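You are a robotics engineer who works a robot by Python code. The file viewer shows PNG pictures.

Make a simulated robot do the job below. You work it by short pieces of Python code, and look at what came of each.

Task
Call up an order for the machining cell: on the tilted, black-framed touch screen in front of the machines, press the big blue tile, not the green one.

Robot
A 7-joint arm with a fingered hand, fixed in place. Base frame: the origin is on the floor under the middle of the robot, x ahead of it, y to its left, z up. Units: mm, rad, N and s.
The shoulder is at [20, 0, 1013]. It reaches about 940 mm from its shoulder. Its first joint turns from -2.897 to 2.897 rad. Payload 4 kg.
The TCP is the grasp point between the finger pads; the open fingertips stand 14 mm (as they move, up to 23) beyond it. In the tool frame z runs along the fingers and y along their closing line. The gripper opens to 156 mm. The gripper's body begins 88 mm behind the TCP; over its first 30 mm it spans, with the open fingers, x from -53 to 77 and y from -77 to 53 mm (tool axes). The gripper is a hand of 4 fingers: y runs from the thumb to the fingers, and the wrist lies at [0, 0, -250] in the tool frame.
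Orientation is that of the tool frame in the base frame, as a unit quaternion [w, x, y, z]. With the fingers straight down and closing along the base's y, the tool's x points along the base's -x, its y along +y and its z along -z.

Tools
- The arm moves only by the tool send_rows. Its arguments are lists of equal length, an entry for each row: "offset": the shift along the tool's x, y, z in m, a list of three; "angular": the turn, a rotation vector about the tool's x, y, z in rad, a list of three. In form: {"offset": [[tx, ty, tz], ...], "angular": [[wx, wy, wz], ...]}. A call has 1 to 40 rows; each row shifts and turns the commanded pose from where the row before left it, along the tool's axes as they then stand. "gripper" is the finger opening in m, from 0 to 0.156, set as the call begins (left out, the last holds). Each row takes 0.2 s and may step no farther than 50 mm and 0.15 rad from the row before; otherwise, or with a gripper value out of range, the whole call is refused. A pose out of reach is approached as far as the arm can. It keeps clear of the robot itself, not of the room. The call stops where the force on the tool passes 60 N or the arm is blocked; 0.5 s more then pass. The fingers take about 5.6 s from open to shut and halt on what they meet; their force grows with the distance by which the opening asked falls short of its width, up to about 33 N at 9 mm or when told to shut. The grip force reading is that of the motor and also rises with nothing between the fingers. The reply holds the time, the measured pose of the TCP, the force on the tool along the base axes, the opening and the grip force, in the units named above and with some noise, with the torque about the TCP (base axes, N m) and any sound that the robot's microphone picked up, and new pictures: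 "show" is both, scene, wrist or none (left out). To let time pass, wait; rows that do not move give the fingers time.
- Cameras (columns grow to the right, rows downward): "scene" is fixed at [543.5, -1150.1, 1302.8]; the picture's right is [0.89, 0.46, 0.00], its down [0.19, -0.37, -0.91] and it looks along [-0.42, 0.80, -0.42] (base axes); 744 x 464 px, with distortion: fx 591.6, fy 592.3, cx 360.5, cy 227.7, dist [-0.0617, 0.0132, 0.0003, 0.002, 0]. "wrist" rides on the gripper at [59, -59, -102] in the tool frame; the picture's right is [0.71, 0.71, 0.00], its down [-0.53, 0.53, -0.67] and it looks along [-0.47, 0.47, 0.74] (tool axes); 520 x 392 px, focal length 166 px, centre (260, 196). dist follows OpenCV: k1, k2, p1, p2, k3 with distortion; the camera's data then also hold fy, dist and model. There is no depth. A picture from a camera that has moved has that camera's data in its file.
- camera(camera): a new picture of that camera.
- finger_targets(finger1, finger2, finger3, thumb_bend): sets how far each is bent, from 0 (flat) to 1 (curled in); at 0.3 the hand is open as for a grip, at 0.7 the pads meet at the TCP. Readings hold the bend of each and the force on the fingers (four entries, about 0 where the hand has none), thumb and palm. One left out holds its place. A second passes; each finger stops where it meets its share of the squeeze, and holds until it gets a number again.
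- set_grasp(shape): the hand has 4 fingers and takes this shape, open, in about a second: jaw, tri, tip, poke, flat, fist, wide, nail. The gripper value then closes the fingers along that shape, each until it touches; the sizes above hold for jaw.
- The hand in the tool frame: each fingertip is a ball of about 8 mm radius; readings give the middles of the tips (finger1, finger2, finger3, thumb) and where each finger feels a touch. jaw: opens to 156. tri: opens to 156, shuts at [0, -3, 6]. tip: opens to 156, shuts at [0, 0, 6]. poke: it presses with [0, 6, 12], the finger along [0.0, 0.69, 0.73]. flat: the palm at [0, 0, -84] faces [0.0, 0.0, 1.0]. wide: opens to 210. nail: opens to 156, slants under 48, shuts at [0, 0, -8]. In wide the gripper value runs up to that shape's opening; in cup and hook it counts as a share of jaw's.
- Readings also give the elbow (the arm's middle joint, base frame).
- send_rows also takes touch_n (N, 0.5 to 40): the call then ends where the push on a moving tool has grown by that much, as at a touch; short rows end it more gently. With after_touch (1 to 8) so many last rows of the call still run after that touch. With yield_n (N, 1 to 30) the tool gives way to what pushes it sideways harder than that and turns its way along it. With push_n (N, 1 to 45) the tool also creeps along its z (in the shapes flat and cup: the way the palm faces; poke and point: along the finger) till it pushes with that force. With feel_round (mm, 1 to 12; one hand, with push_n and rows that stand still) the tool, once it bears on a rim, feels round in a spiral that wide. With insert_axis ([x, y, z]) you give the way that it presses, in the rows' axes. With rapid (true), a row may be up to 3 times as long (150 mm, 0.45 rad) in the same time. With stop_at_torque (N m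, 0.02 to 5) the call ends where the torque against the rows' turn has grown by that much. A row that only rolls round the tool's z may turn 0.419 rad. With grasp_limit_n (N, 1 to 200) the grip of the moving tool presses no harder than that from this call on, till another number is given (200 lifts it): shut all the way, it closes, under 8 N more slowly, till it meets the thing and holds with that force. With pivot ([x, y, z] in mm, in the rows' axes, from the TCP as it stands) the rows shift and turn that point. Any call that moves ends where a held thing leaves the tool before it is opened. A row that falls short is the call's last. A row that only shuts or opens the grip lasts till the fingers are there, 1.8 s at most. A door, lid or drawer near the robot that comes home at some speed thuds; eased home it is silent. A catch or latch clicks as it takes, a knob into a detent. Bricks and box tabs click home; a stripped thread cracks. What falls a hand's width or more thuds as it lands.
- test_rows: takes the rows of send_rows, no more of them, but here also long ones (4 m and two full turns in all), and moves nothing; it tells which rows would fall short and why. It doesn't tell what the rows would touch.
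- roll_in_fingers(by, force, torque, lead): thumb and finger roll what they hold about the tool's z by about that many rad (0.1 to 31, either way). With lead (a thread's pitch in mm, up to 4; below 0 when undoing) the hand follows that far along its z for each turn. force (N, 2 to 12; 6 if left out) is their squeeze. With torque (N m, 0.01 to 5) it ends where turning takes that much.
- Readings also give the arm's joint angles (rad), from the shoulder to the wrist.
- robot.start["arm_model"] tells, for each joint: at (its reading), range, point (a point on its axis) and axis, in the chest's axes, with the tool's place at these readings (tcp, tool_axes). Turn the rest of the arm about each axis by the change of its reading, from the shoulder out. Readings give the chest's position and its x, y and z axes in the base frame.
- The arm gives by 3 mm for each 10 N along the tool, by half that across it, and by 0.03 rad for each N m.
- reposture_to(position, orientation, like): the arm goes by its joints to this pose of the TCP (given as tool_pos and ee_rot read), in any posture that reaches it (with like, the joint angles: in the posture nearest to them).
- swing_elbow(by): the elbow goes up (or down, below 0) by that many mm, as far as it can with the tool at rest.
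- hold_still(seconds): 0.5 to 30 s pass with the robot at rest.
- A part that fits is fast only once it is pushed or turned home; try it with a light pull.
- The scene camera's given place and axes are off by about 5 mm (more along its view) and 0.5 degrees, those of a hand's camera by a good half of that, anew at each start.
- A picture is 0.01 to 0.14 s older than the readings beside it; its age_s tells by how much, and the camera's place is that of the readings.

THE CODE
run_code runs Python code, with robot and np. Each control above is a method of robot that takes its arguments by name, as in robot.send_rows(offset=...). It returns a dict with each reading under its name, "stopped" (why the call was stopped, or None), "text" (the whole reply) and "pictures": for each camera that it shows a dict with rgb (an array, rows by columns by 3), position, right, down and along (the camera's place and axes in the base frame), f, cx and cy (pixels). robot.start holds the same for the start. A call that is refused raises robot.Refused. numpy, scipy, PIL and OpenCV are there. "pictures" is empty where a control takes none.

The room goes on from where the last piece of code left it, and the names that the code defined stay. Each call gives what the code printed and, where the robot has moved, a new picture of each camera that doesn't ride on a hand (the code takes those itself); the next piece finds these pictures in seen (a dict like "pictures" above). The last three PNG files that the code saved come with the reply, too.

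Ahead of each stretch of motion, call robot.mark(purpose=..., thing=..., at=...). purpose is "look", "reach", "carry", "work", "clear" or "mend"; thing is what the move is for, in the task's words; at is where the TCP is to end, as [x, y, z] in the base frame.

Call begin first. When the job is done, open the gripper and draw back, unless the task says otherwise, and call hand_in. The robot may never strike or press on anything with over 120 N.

Request:
begin()

```text
The code runs in /workdir/runs/start0.
time_s: 0.0
tool_pos: [70.3, -479.0, 1093.0]
ee_rot: [0.0, 0.0, 1.0, -0.001]
force: [-0.9, 0.2, -0.7]
torque: [-0.01, 0.04, 0.03]
width: 155.9
grasp_force: 0.0
shape: jaw
bend: [0.3, 0.3, 0.3, 0.3]
finger forces: [0.0, 0.0, 0.0, 0.0, 0.0, 0.0]
fingertips: [[85.9, 0.2, 6.1], [0.5, 86.5, 5.8], [-86.5, -0.6, 7.2], [0.3, -86.2, 6.8]]
joint angles: [0.571, 0.529, -1.325, 1.367, -2.63, -1.625, -0.257]
elbow: [145.5, -121.2, 1289.9]
chest position: [-1.1, -0.3, 1014.0]
chest axes: [[1.0, -0.0002, 0.0], [0.0002, 1.0, 0.0], [0.0, 0.0, 1.0]]
at 0 s; pictures: scene
```

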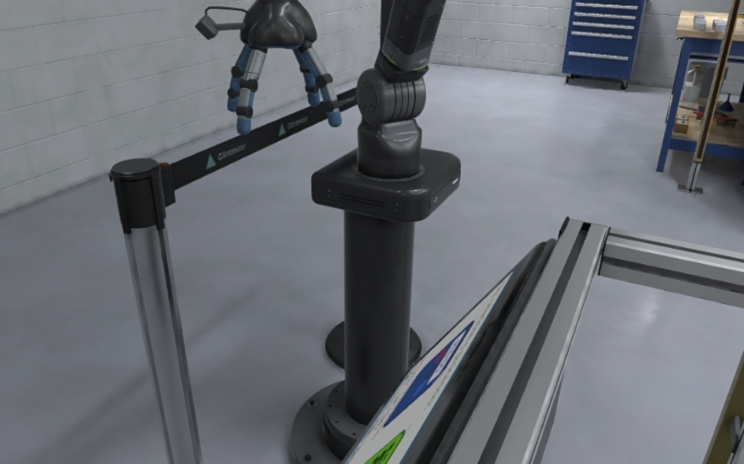

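```python
from PIL import Image
import cv2
print(robot.start.keys())
print(robot.start['arm_model'])
s=robot.camera(camera='scene'); w=robot.camera(camera='wrist')
S=s['pictures']['scene']; W=w['pictures']['wrist']
for P in (S,W):
    print({k:v for k,v in P.items() if k!='rgb'})
Image.fromarray(S['rgb']).resize((1488,928),Image.LANCZOS).save('scene.png')
Image.fromarray(W['rgb']).resize((1560,1176),Image.LANCZOS).save('wrist.png')
Image.fromarray(S['rgb'][220:464,320:620]).resize((1500,1220),Image.LANCZOS).save('crop.png')
```

```text
dict_keys(['stopped', 'text', 'time_s', 'tool_pos', 'ee_rot', 'force', 'torque', 'width', 'grasp_force', 'shape', 'bend', 'finger forces', 'fingertips', 'joint angles', 'elbow', 'chest position', 'chest axes', 'pictures', 'arm_model'])
{'at': [0.57107, 0.52814, -1.32401, 1.36572, -2.63004, -1.62508, -0.25656], 'range': [[-2.86234, 2.86234], [-1.46608, 2.05949], [-2.56563, 2.56563], [0.03491, 2.56563], [-2.86234, 2.86234], [-2.00713, 0.95993], [-3.00197, 3.00197]], 'point': [[20.0, 0.0, -164.7], [20.0, 0.0, 0.0], [61.4, -26.6, 84.4], [145.2, -123.4, 276.7], [133.8, -238.9, 315.6], [71.1, -478.2, 329.3], [71.1, -478.2, 259.3]], 'axis': [[0.0, 0.0, -1.0], [0.5405, 0.8413, 0.0], [0.424, -0.2724, 0.8637], [0.8367, -0.2472, -0.4887], [-0.253, -0.9659, 0.0553], [-0.9674, 0.2534, 0.0], [-0.0002, -0.0011, -1.0]], 'slides': [False, False, False, False, False, False, False], 'tcp': [71.0, -478.4, 79.0], 'tool_axes': [[-1.0, -0.0003, 0.0002], [-0.0003, 1.0, -0.0011], [-0.0002, -0.0011, -1.0]]}
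{'position': array([  543.5, -1150.1,  1302.8]), 'right': array([0.8861, 0.4635, 0.    ]), 'down': array([ 0.1944, -0.3717, -0.9078]), 'along': array([-0.4208,  0.8044, -0.4195]), 'f': 591.6, 'cx': 360.5, 'cy': 227.7, 'fy': 592.3, 'dist': array([-0.0617,  0.0132,  0.0003,  0.002 ,  0.    ]), 'model': 'radial', 'age_s': 0.052}
{'position': array([  13.2, -535.7, 1192. ]), 'right': array([-0.7073,  0.7069, -0.002 ]), 'down': array([0.5261, 0.5283, 0.6664]), 'along': array([ 0.4721,  0.4703, -0.7456]), 'f': 166.3, 'cx': 260.0, 'cy': 196.0, 'age_s': 0.043}
at 0 s; pictures: scene.png, wrist.png, crop.png
```

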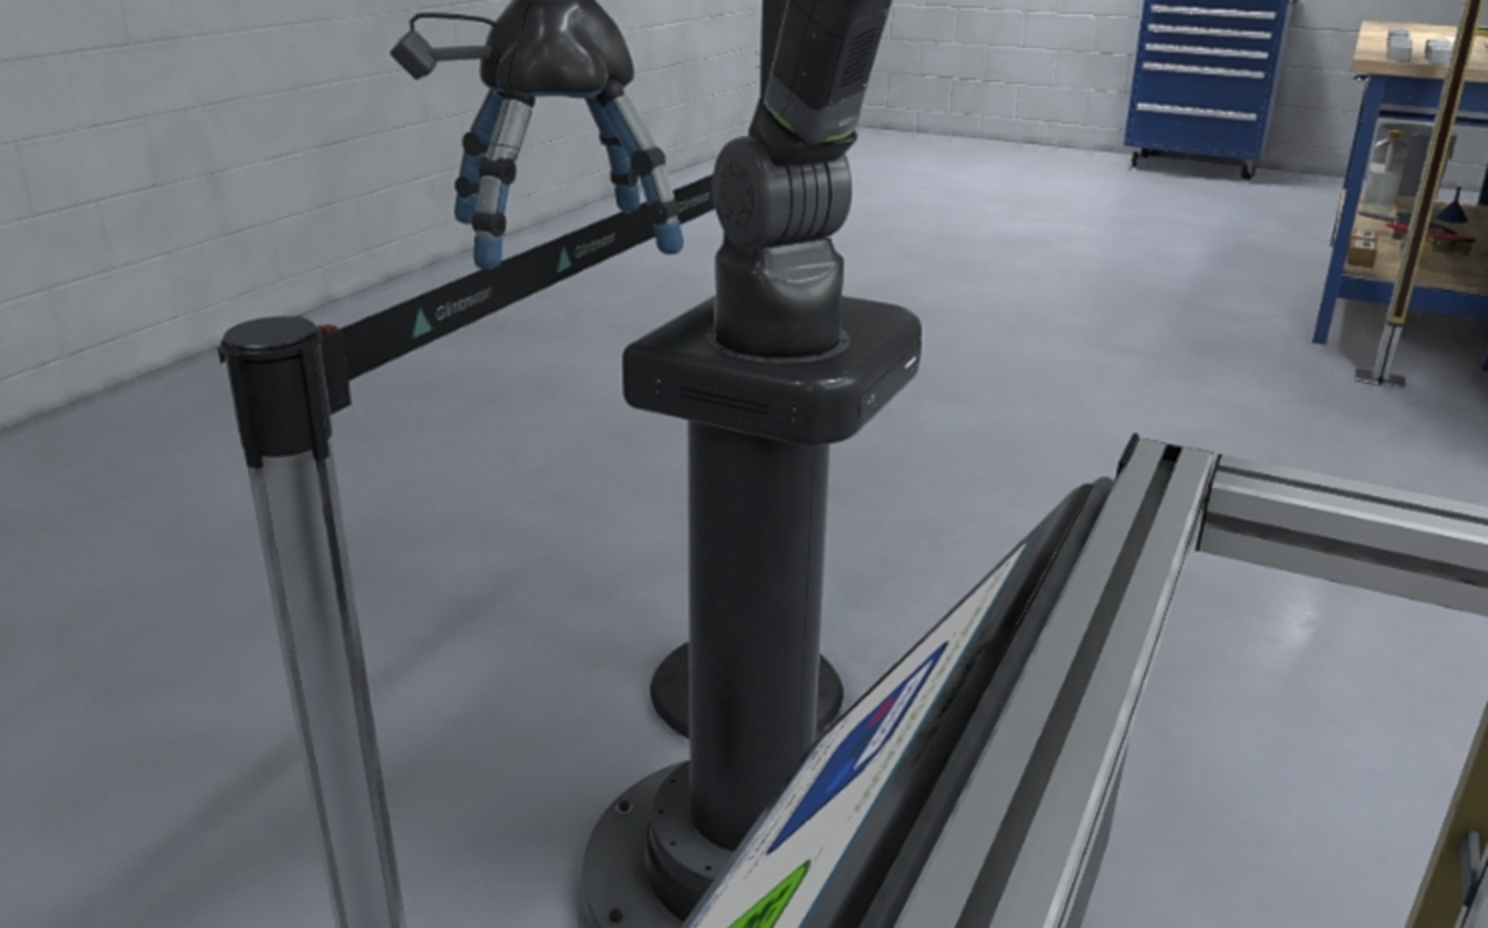

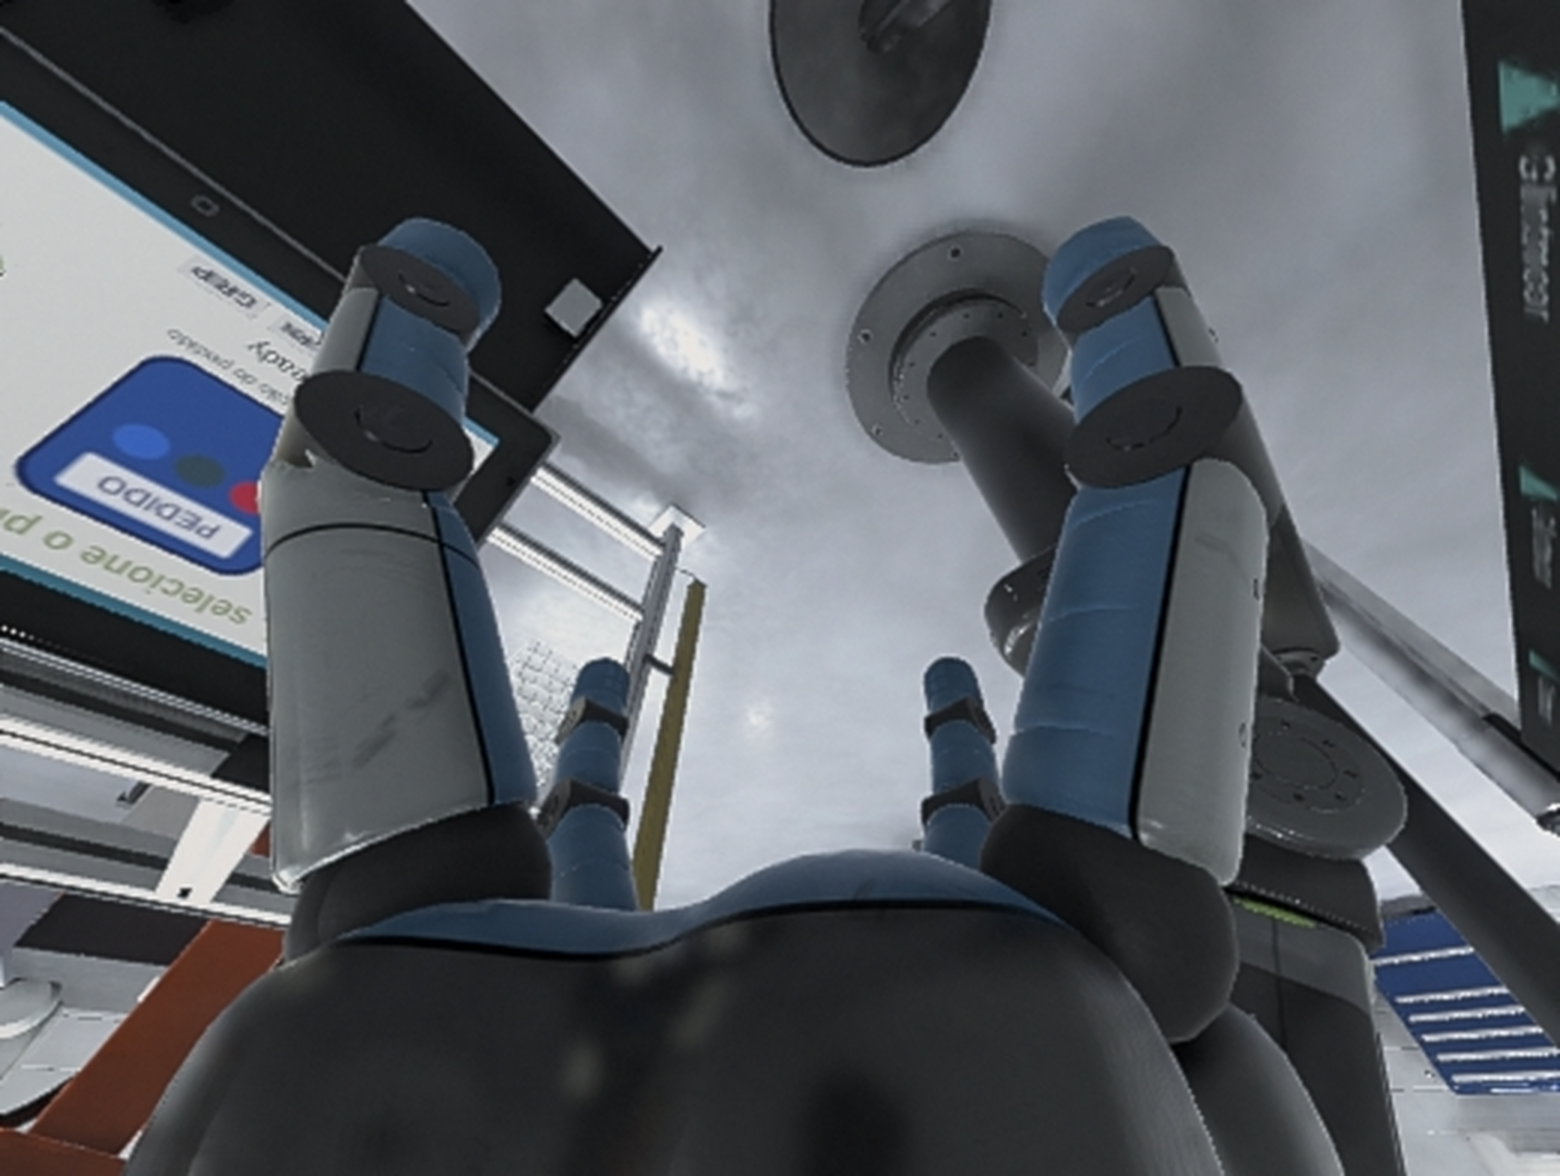

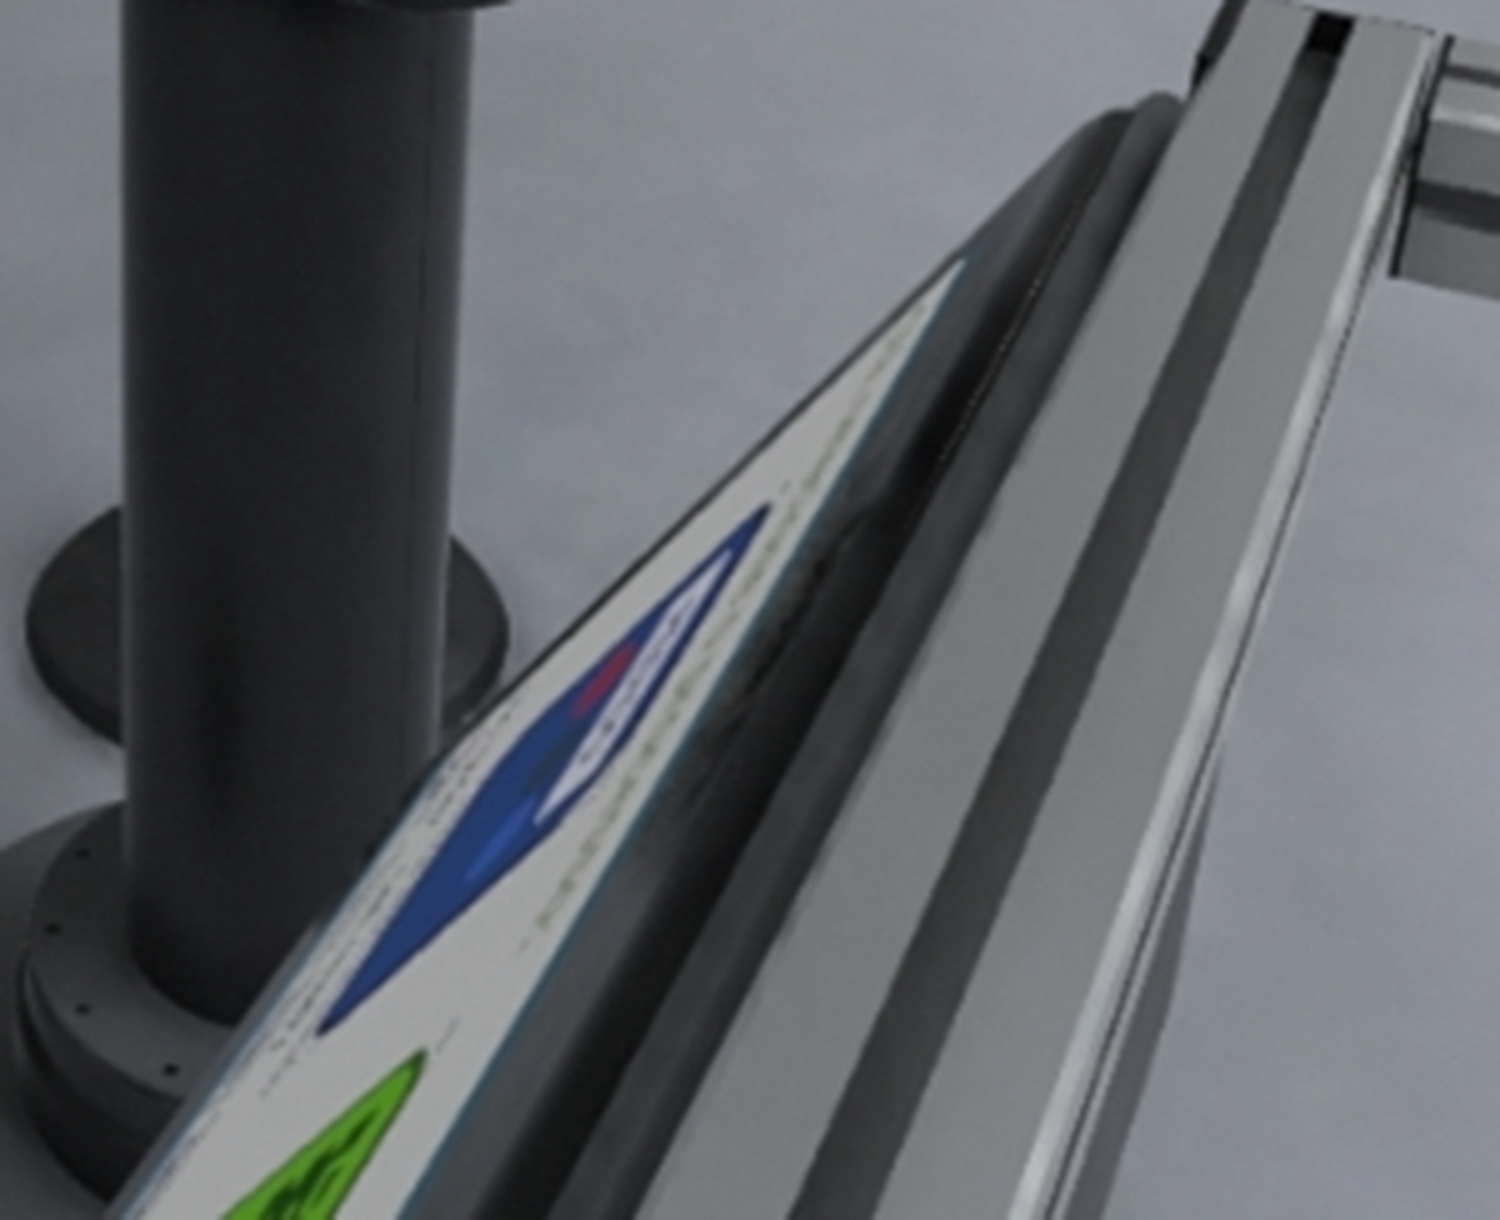

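```python
def ray(P,u,v):
    if 'dist' in P:
        K=np.array([[P['f'],0,P['cx']],[0,P['fy'],P['cy']],[0,0,1]])
        x,y=cv2.undistortPoints(np.array([[[u,v]]],float),K,np.array(P['dist']))[0,0]
    else:
        x=(u-P['cx'])/P['f']; y=(v-P['cy'])/P['f']
    d=P['right']*x+P['down']*y+P['along']
    return np.array(P['position'],float), d/np.linalg.norm(d)
def proj(P,X):
    d=np.array(X,float)-P['position']
    c=np.array([d@P['right'],d@P['down'],d@P['along']])
    if 'dist' in P:
        K=np.array([[P['f'],0,P['cx']],[0,P['fy'],P['cy']],[0,0,1]])
        return cv2.projectPoints(c[None],np.zeros(3),np.zeros(3),K,np.array(P['dist']))[0][0,0]
    return np.array([P['cx']+P['f']*c[0]/c[2],P['cy']+P['f']*c[1]/c[2]])
def tri(rs):
    A=np.zeros((3,3));b=np.zeros(3)
    for o,d in rs:
        M=np.eye(3)-np.outer(d,d);A+=M;b+=M@o
    X=np.linalg.solve(A,b)
    return X,[float(np.linalg.norm(np.cross(X-o,d))) for o,d in rs]
def avg(cam,n=8):
    ps=[robot.camera(camera=cam)['pictures'][cam] for _ in range(n)]
    P=dict(ps[0]); P['rgb']=np.mean([p['rgb'].astype(float) for p in ps],0).astype(np.uint8)
    for k in ('position','right','down','along'): P[k]=np.mean([p[k] for p in ps],0)
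    return P
S0=avg('scene');W0=avg('wrist')
sc=lambda x,y:(320+x/5-0.5,220+y/5-0.5)
wc=lambda x,y:(x/3-0.5,y/3-0.5)
pairs={'blue dot':(sc(497,838),wc(141,440)),'green dot':(sc(553,757),wc(199,470)),'red dot':(sc(605,680),wc(252,497)),
'label BR':(sc(538,825),wc(53,479)),'label TL':(sc(728,550),wc(230,560))}
for k,(a,b) in pairs.items():
    print(k,tri([ray(S0,*a),ray(W0,*b)]))
Image.fromarray(W0['rgb'][0:260,0:240]).resize((1440,1560),Image.BICUBIC).save('wrist.png')
Image.fromarray(S0['rgb'][300:440,370:490]).resize((1200,1400),Image.BICUBIC).save('crop.png')
from scipy.spatial.transform import Rotation as Rot
def Rq(q): return Rot.from_quat([q[1],q[2],q[3],q[0]]).as_matrix()
R0=Rq(robot.start['ee_rot']);p0=np.array(robot.start['tool_pos'])
for t in robot.start['fingertips']: print(proj(S0,p0+R0@np.array(t))*2, proj(W0,p0+R0@np.array(t))*3)
```

```text
blue dot (array([ 377.95404133, -711.74301112,  912.35490999]), [1.7503500601197688, 1.7503500601196498])
green dot (array([ 378.48284826, -683.89584435,  912.67817907]), [2.195073558724035, 2.195073558723917])
red dot (array([ 378.79742528, -656.1360918 ,  913.15803175]), [2.908090749416823, 2.9080907494169135])
label BR (array([ 398.21728966, -728.75715817,  940.66091905]), [5.131498855697388, 5.131498855697391])
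label TL (array([ 400.26697301, -642.82709627,  945.84985115]), [1.69819923365712, 1.6981992336571856])
[470.83553272 234.78919299] [1111.40413984  287.43710956]
[631.12679588 221.93414061] [957.74444495 690.68536659]
[673.58882884 265.48457651] [602.40453681 687.02202177]
[491.19930434 280.24391231] [449.03742014 282.75607429]
at 0 s; pictures: wrist.png, crop.png
```

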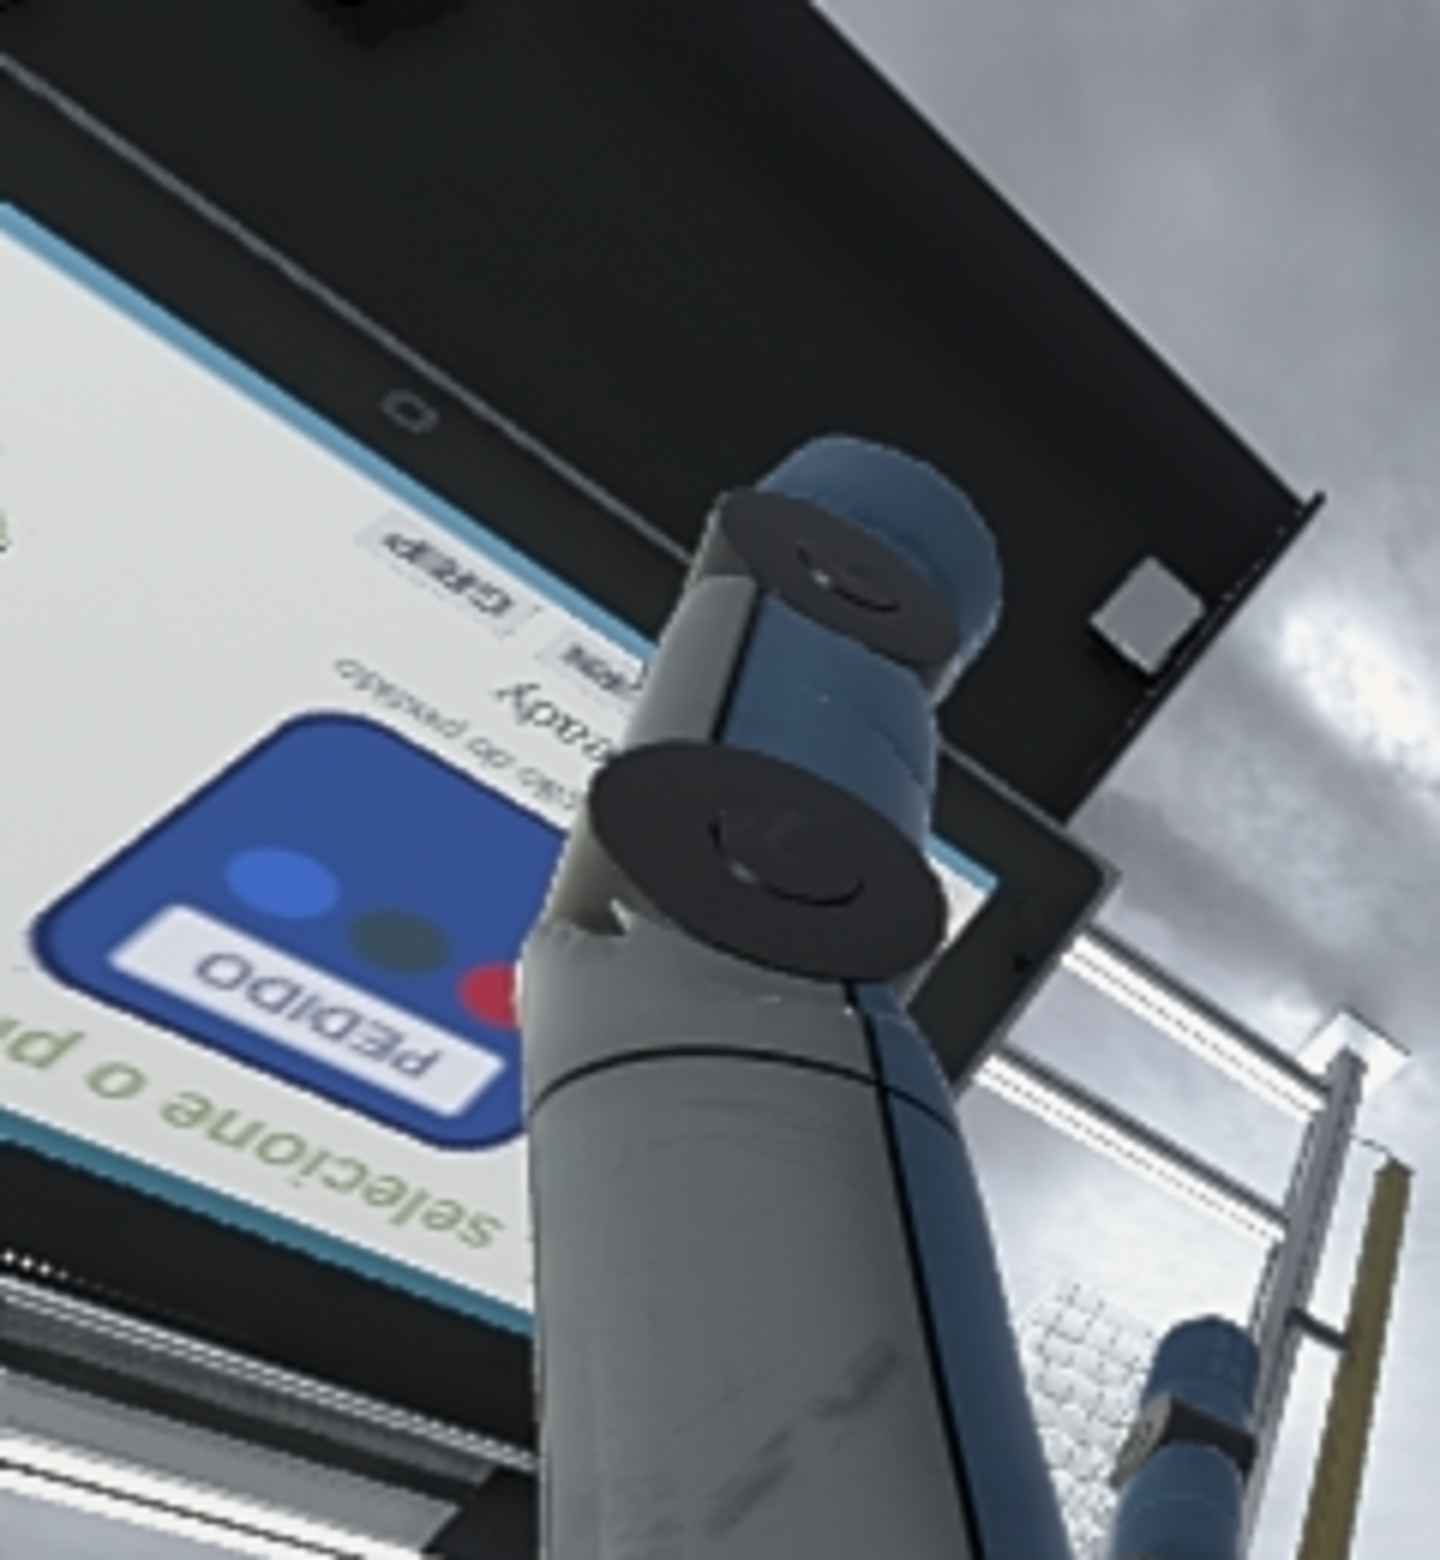

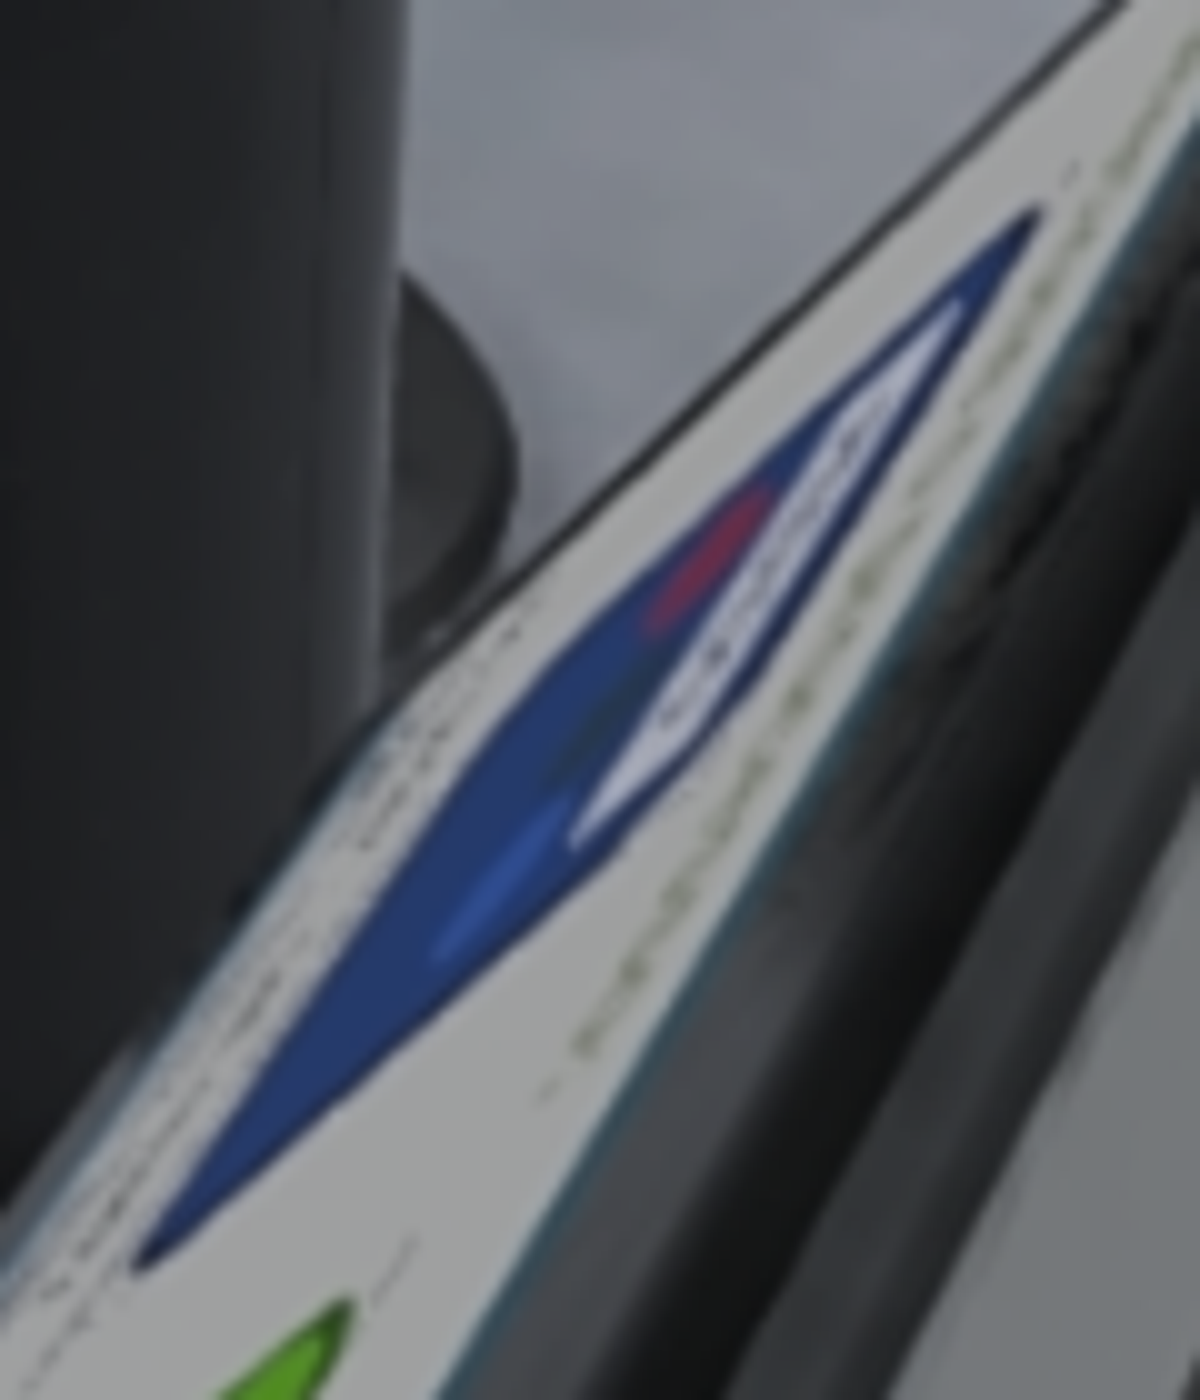

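```python
s2=lambda x,y:(370+x/10-0.5,300+y/10-0.5)
w2=lambda x,y:(x/6-0.5,y/6-0.5)
pairs={'blue dot':(s2(502,880),w2(282,883)),'green dot':(s2(607,718),w2(399,942)),'red dot':(s2(710,560),w2(503,996)),
'label BR':(s2(568,855),w2(176,904)),'label TR':(s2(690,742),w2(105,960)),'label TL':(s2(965,292),w2(455,1118)),'label BL':(s2(850,402),w2(505,1063)),
'screen BL':(s2(385,725),w2(998,882))}
pts={}
for k,(a,b) in pairs.items():
    X,e=tri([ray(S0,*a),ray(W0,*b)]);pts[k]=X;print(k,X.round(1),np.round(e,1))
A=np.array(list(pts.values()));c=A.mean(0);u,sv,vt=np.linalg.svd(A-c);n=vt[2]*np.sign(vt[2][2]);print(n,sv)
def onplane(P,u,v,c=c,n=n):
    o,d=ray(P,u,v);return o+d*((c-o)@n)/(d@n)
for k,p in {'tile BR':w2(310,712),'tile TR':w2(30,945),'tile TL':w2(490,1150),'tile bottom':w2(555,825),'green':w2(3,530),'frame BL':w2(1118,875)}.items(): print(k,onplane(W0,*p).round(1))
# rectified
ex=np.cross([0,0,1],n);ex/=np.linalg.norm(ex);ey=np.cross(n,ex);print(ex,ey)
def rect(P,c,ex,ey,half=(300,200),s=2):
    U,V=np.meshgrid(np.arange(-half[0],half[0],1/s),np.arange(half[1],-half[1],-1/s))
    X=c+U[...,None]*ex+V[...,None]*ey-P['position']
    z=X@P['along'];mx=P['cx']+P['f']*(X@P['right'])/z;my=P['cy']+P['f']*(X@P['down'])/z
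    mx[z<=0]=-1
    return cv2.remap(P['rgb'],mx.astype(np.float32),my.astype(np.float32),cv2.INTER_CUBIC)
Image.fromarray(rect(W0,pts['green dot'],ex,ey)).save('rect.png')
# post
o,d=ray(W0,880/3,20/3);Xb=o+d*(30-o[2])/d[2];print('post base',Xb)
o,d=ray(S0,136,166)
t=((Xb-o)[:2]@d[:2])/(d[:2]@d[:2]);print('post top',o+t*d)
```

```text
blue dot [ 379.  -711.7  912.3] [1.6 1.6]
green dot [ 378.9 -683.8  912.5] [1.8 1.8]
red dot [ 379.1 -656.2  913.5] [2.6 2.6]
label BR [ 389.5 -722.9  927.6] [1.8 1.8]
label TR [ 401.  -723.3  945.6] [1.8 1.8]
label TL [ 400.6 -643.5  946.6] [2.7 2.7]
label BL [ 389.1 -643.8  929. ] [2.9 2.9]
screen BL [ 308.5 -570.3  805.6] [1.9 1.9]
[-0.83979074 -0.0106928   0.54280491] [184.31527428  73.71673269   0.41983411]
tile BR [ 352.6 -738.2  870.6]
tile TR [ 402.7 -736.4  948.1]
tile TL [ 401.7 -633.1  948.6]
tile bottom [ 347.7 -680.   864.2]
green [ 352.5 -804.4  869.1]
frame BL [ 288.7 -538.3  775.7]
[ 0.01273166 -0.99991895  0.        ] [0.54276091 0.00691081 0.83985882]
post base [-194.25576768 -527.57620883   30.        ]
post top [-191.43215735 -524.26040387  998.29600349]
at 0 s; pictures: rect.png
```

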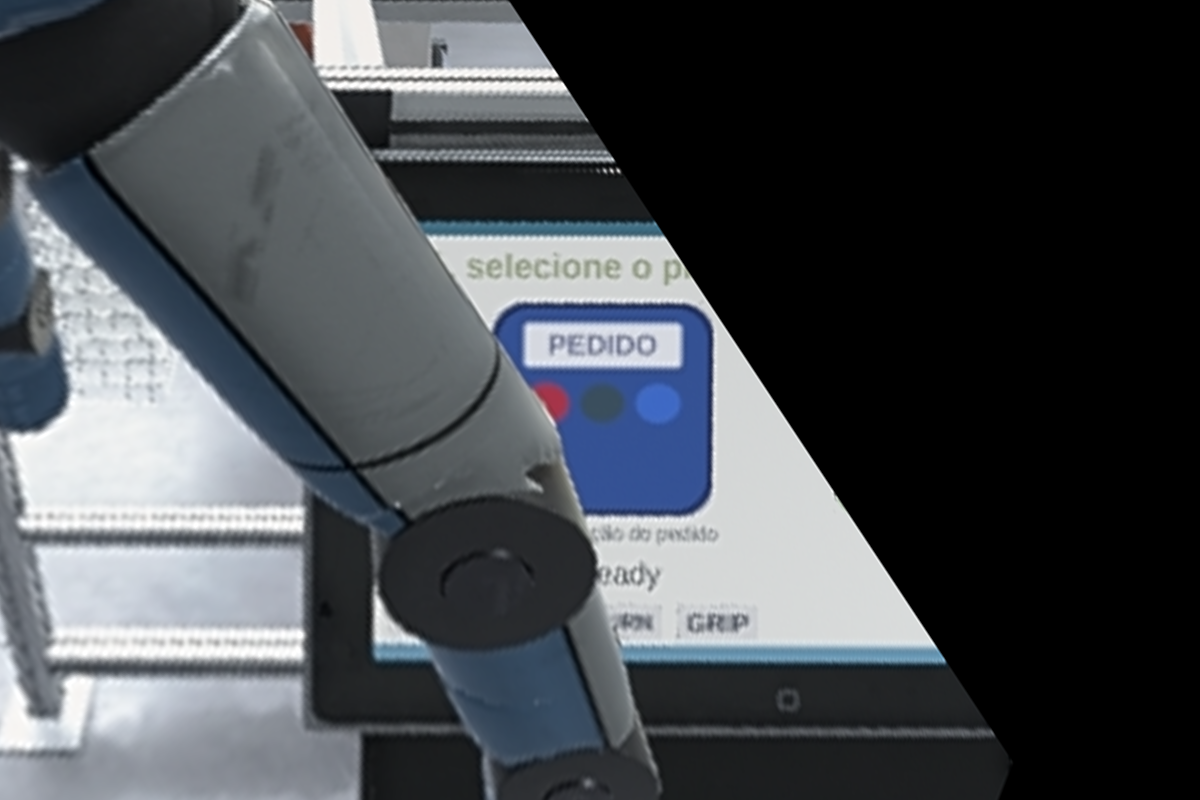

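```python
T=pts['green dot']-4*ey
print(T)
robot.mark(purpose='reach',thing='big blue tile on the touch screen',at=[float(x) for x in (T+n*60).round()])
r=robot.set_grasp(shape='poke');print(r['text'])
S1=avg('scene',4);W1=avg('wrist',4)
Image.fromarray(S1['rgb'][0:170,170:400]).resize((1380,1020),Image.BICUBIC).save('crop.png')
Image.fromarray(W1['rgb']).resize((1560,1176),Image.BICUBIC).save('wrist.png')
```

```text
[ 376.72701653 -683.82504189  909.13918806]
time_s: 1.6
tool_pos: [70.4, -479.0, 1093.0]
ee_rot: [0.0, 0.0, 1.0, -0.001]
force: [0.2, 0.2, -0.2]
torque: [0.01, 0.02, 0.03]
width: 0.3
grasp_force: 0.0
shape: poke
bend: [0.77, 0.76, 0.77, 0.92]
finger forces: [0.1, 0.0, 0.0, 0.1, 0.0, 0.0]
fingertips: [[21.4, 0.4, -29.7], [0.6, 22.3, -29.2], [-22.0, -0.3, -30.7], [-0.3, 1.0, 6.8]]
joint angles: [0.571, 0.529, -1.325, 1.365, -2.63, -1.625, -0.257]
elbow: [145.5, -121.2, 1289.9]
chest position: [-1.1, -0.3, 1014.0]
chest axes: [[1.0, 0.0, 0.0], [0.0, 1.0, 0.0], [0.0, 0.0, 1.0]]
at 2 s; pictures: scene, crop.png, wrist.png
```

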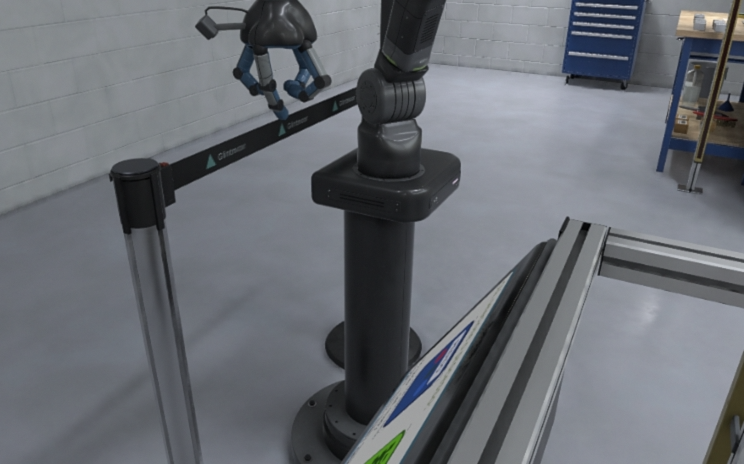

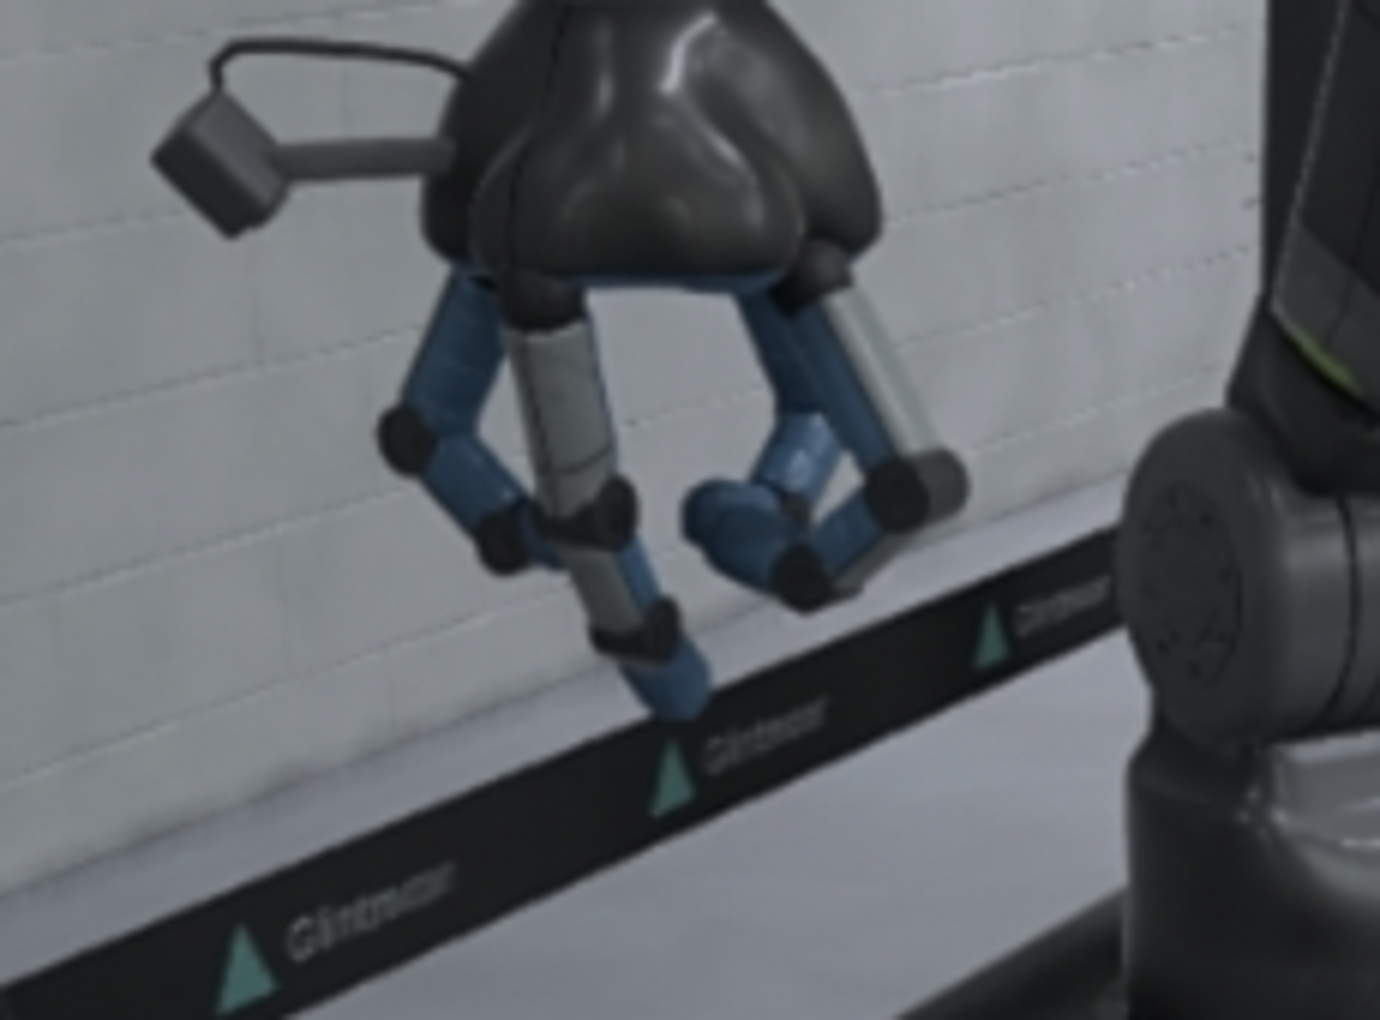

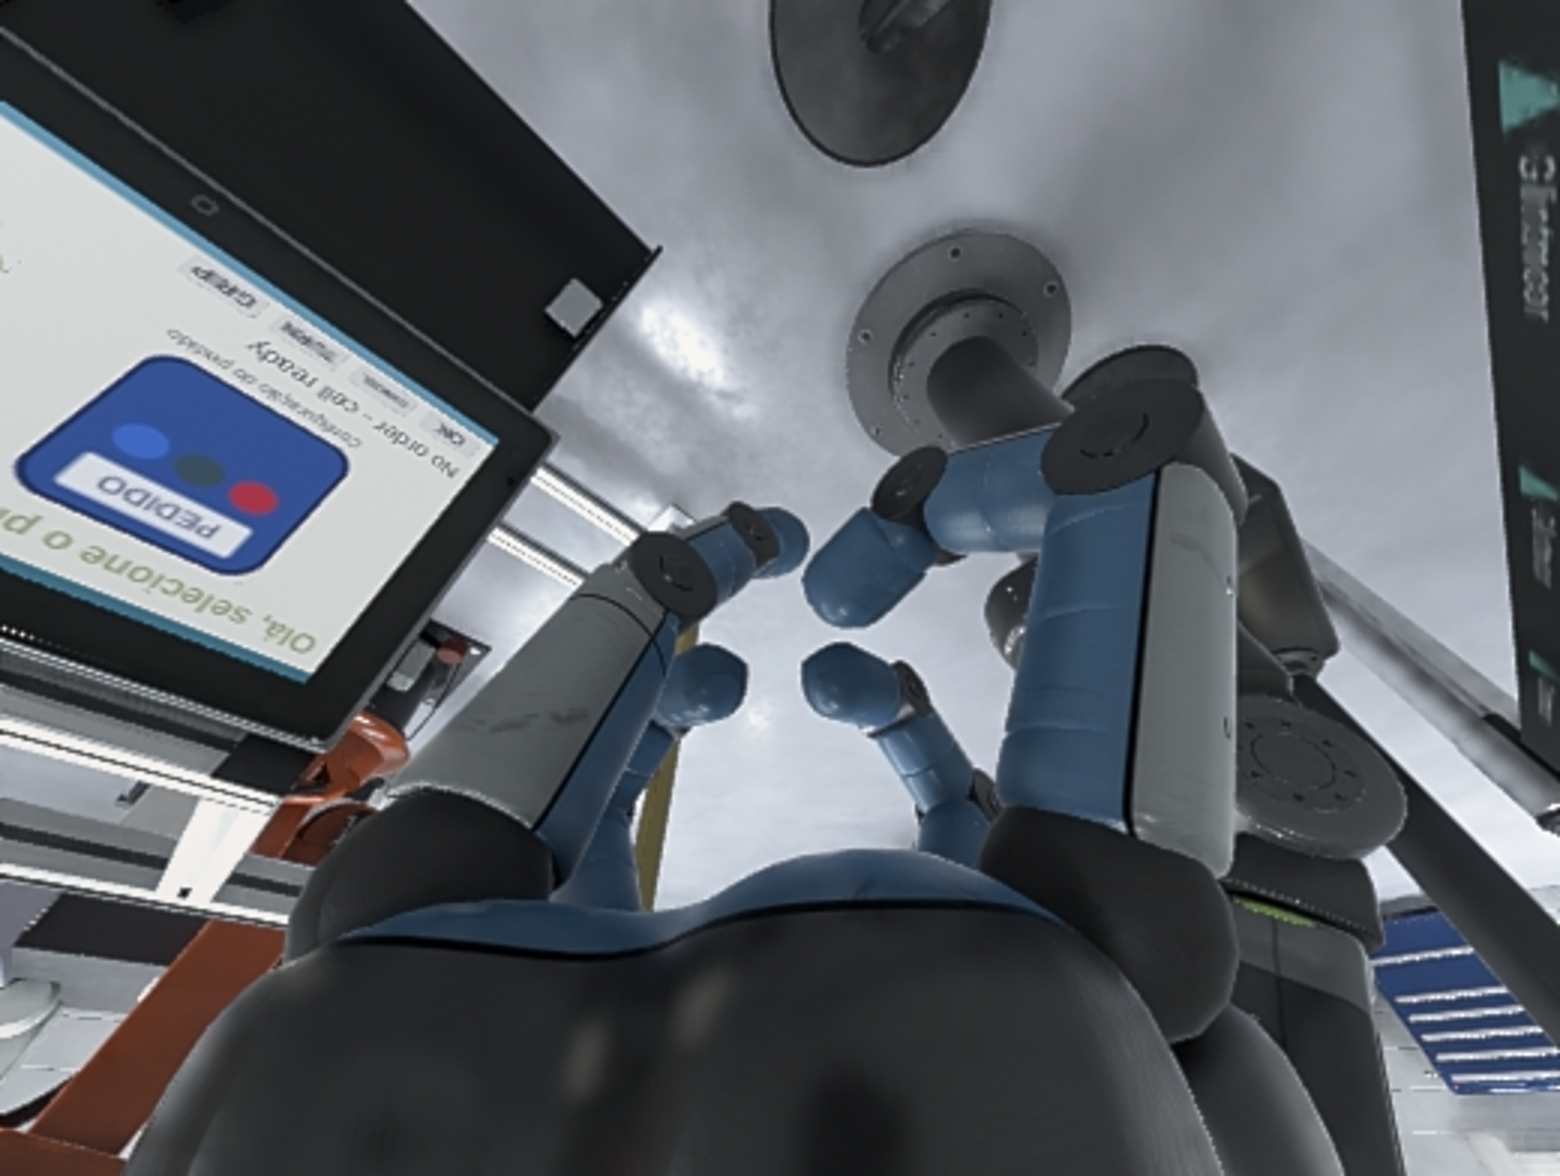

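```python
p0=np.array(r['tool_pos']);R0=Rq(r['ee_rot'])
s3=lambda x,y:(170+x/6-0.5,y/6-0.5)
for k,(a,b) in {'f1 distal':(s3(510,540),wc(925,500)),'f1 mid':(s3(420,435),wc(1125,410)),'thumb tip':(s3(680,688),wc(775,541))}.items():
    X,e=tri([ray(S1,*a),ray(W1,*b)]);print(k,(R0.T@(X-p0)).round(1),np.round(e,1))
d=-n
th=np.radians(12)
z=d*np.cos(th)+ex*np.sin(th)
ax=np.cross(R0[:,2],z);ang=np.arctan2(np.linalg.norm(ax),R0[:,2]@z)
R1=Rot.from_rotvec(ax/np.linalg.norm(ax)*ang).as_matrix()@R0
tipc=np.array([0,1,6.6])
Pc=T+n*8-R1@tipc
P1=Pc+n*30
print(R1.round(3),Pc,P1,'normal in tool',R1.T@d,'wrist dist',np.linalg.norm(Pc-250*z-[20,0,1013]))
def rows(poses,p,R):
    off=[];an=[]
    for q,Q in poses:
        off.append((R.T@(q-p)/1000).tolist());an.append(Rot.from_matrix(R.T@Q).as_rotvec().tolist());p,R=q,Q
    return dict(offset=off,angular=an)
N=15
rv=Rot.from_matrix(R0.T@R1).as_rotvec()
C=P1+n*90
poses=[]
for i in range(1,N+1):
    t=i/N;s=3*t*t-2*t**3
    poses.append(((1-s)**2*p0+2*s*(1-s)*C+s*s*P1,R0@Rot.from_rotvec(rv*s).as_matrix()))
app=rows(poses,p0,R0)
print(np.linalg.norm(app['offset'],axis=1).round(3),np.linalg.norm(app['angular'],axis=1).round(3))
print([round(float(np.linalg.norm(q-250*Q[:,2]-[20,0,1013]))) for q,Q in poses])
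print(robot.test_rows(**rows(poses+[(Pc-n*12,R1)],p0,R0))['text'])
```

```text
f1 distal [ 42.  -12.5 -38.7] [4.2 4.2]
f1 mid [ 60.7 -23.  -62.9] [6.4 6.4]
thumb tip [ 2.6 -4.6 -5.4] [5.4 5.4]
[[-0.557  0.106  0.824]
 [-0.107  0.974 -0.197]
 [-0.824 -0.198 -0.531]] [ 364.46404257 -683.58193166  917.18417591] [ 339.27032024 -683.90271556  933.46832319] normal in tool [-0.02130494  0.20681724  0.9781476 ] wrist dist 650.2062900577798
[0.008 0.021 0.032 0.039 0.042 0.043 0.041 0.037 0.032 0.027 0.021 0.016
 0.011 0.007 0.002] [0.013 0.036 0.056 0.072 0.085 0.094 0.099 0.101 0.099 0.094 0.085 0.072
 0.056 0.036 0.013]
[586, 592, 601, 612, 623, 633, 642, 648, 652, 653, 653, 651, 649, 647, 647]
every row is in reach
fingertips at the last pose, as now bent (base frame): [[339.0, -679.0, 908.0], [353.0, -655.0, 921.0], [362.0, -674.0, 944.0], [380.0, -683.0, 906.0]]
at 2 s; pictures: scene
```

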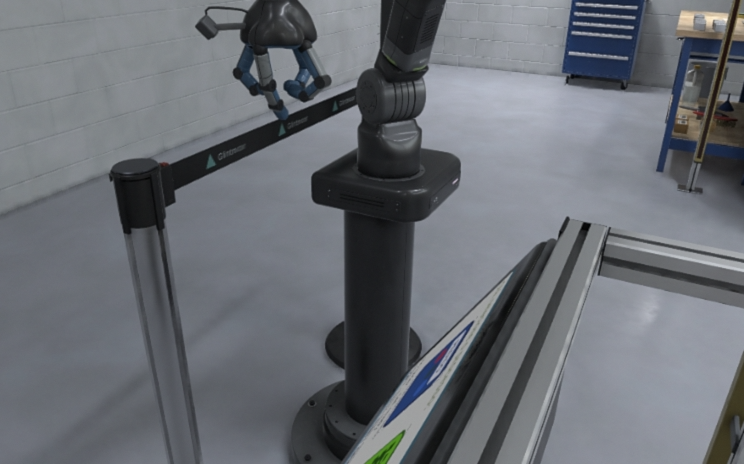

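```python
robot.mark(purpose='reach',thing='big blue tile on the touch screen',at=[float(x) for x in P1.round()])
r=robot.send_rows(**app);print(r['text'])
S2=avg('scene',4);W2=avg('wrist',6)
Image.fromarray(S2['rgb'][220:464,280:580]).resize((1500,1220),Image.BICUBIC).save('crop.png')
Image.fromarray(W2['rgb']).resize((1560,1176),Image.BICUBIC).save('wrist.png')
for k,X in pts.items(): print(k,((proj(W2,X)+.5)*3).round())
```

```text
time_s: 5.0
tool_pos: [339.6, -682.5, 932.7]
ee_rot: [0.47, 0.0, 0.876, -0.111]
force: [0.3, -0.4, 0.7]
torque: [0.0, -0.01, 0.0]
width: 0.3
grasp_force: 0.0
shape: poke
bend: [0.76, 0.76, 0.77, 0.91]
finger forces: [0.0, 0.1, 0.1, 0.0, 0.0, 0.0]
fingertips: [[23.3, 0.0, -31.5], [-0.4, 22.8, -31.6], [-22.1, -0.4, -32.1], [0.4, 0.4, 7.7]]
joint angles: [1.115, 1.054, -0.599, 0.96, -1.538, -1.257, -0.408]
elbow: [132.7, -274.1, 1147.8]
joints allow a turn about the tool's z of: [3.316, -2.618]
chest position: [-1.1, -0.3, 1014.0]
chest axes: [[1.0, 0.0, 0.0], [0.0, 1.0, 0.0], [0.0, 0.0, 1.0]]
blue dot [731. 441.]
green dot [785. 508.]
red dot [830. 568.]
label BR [667. 446.]
label TR [624. 482.]
label TL [767. 638.]
label BL [809. 614.]
screen BL [1328.  565.]
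at 5 s; pictures: scene, crop.png, wrist.png
```

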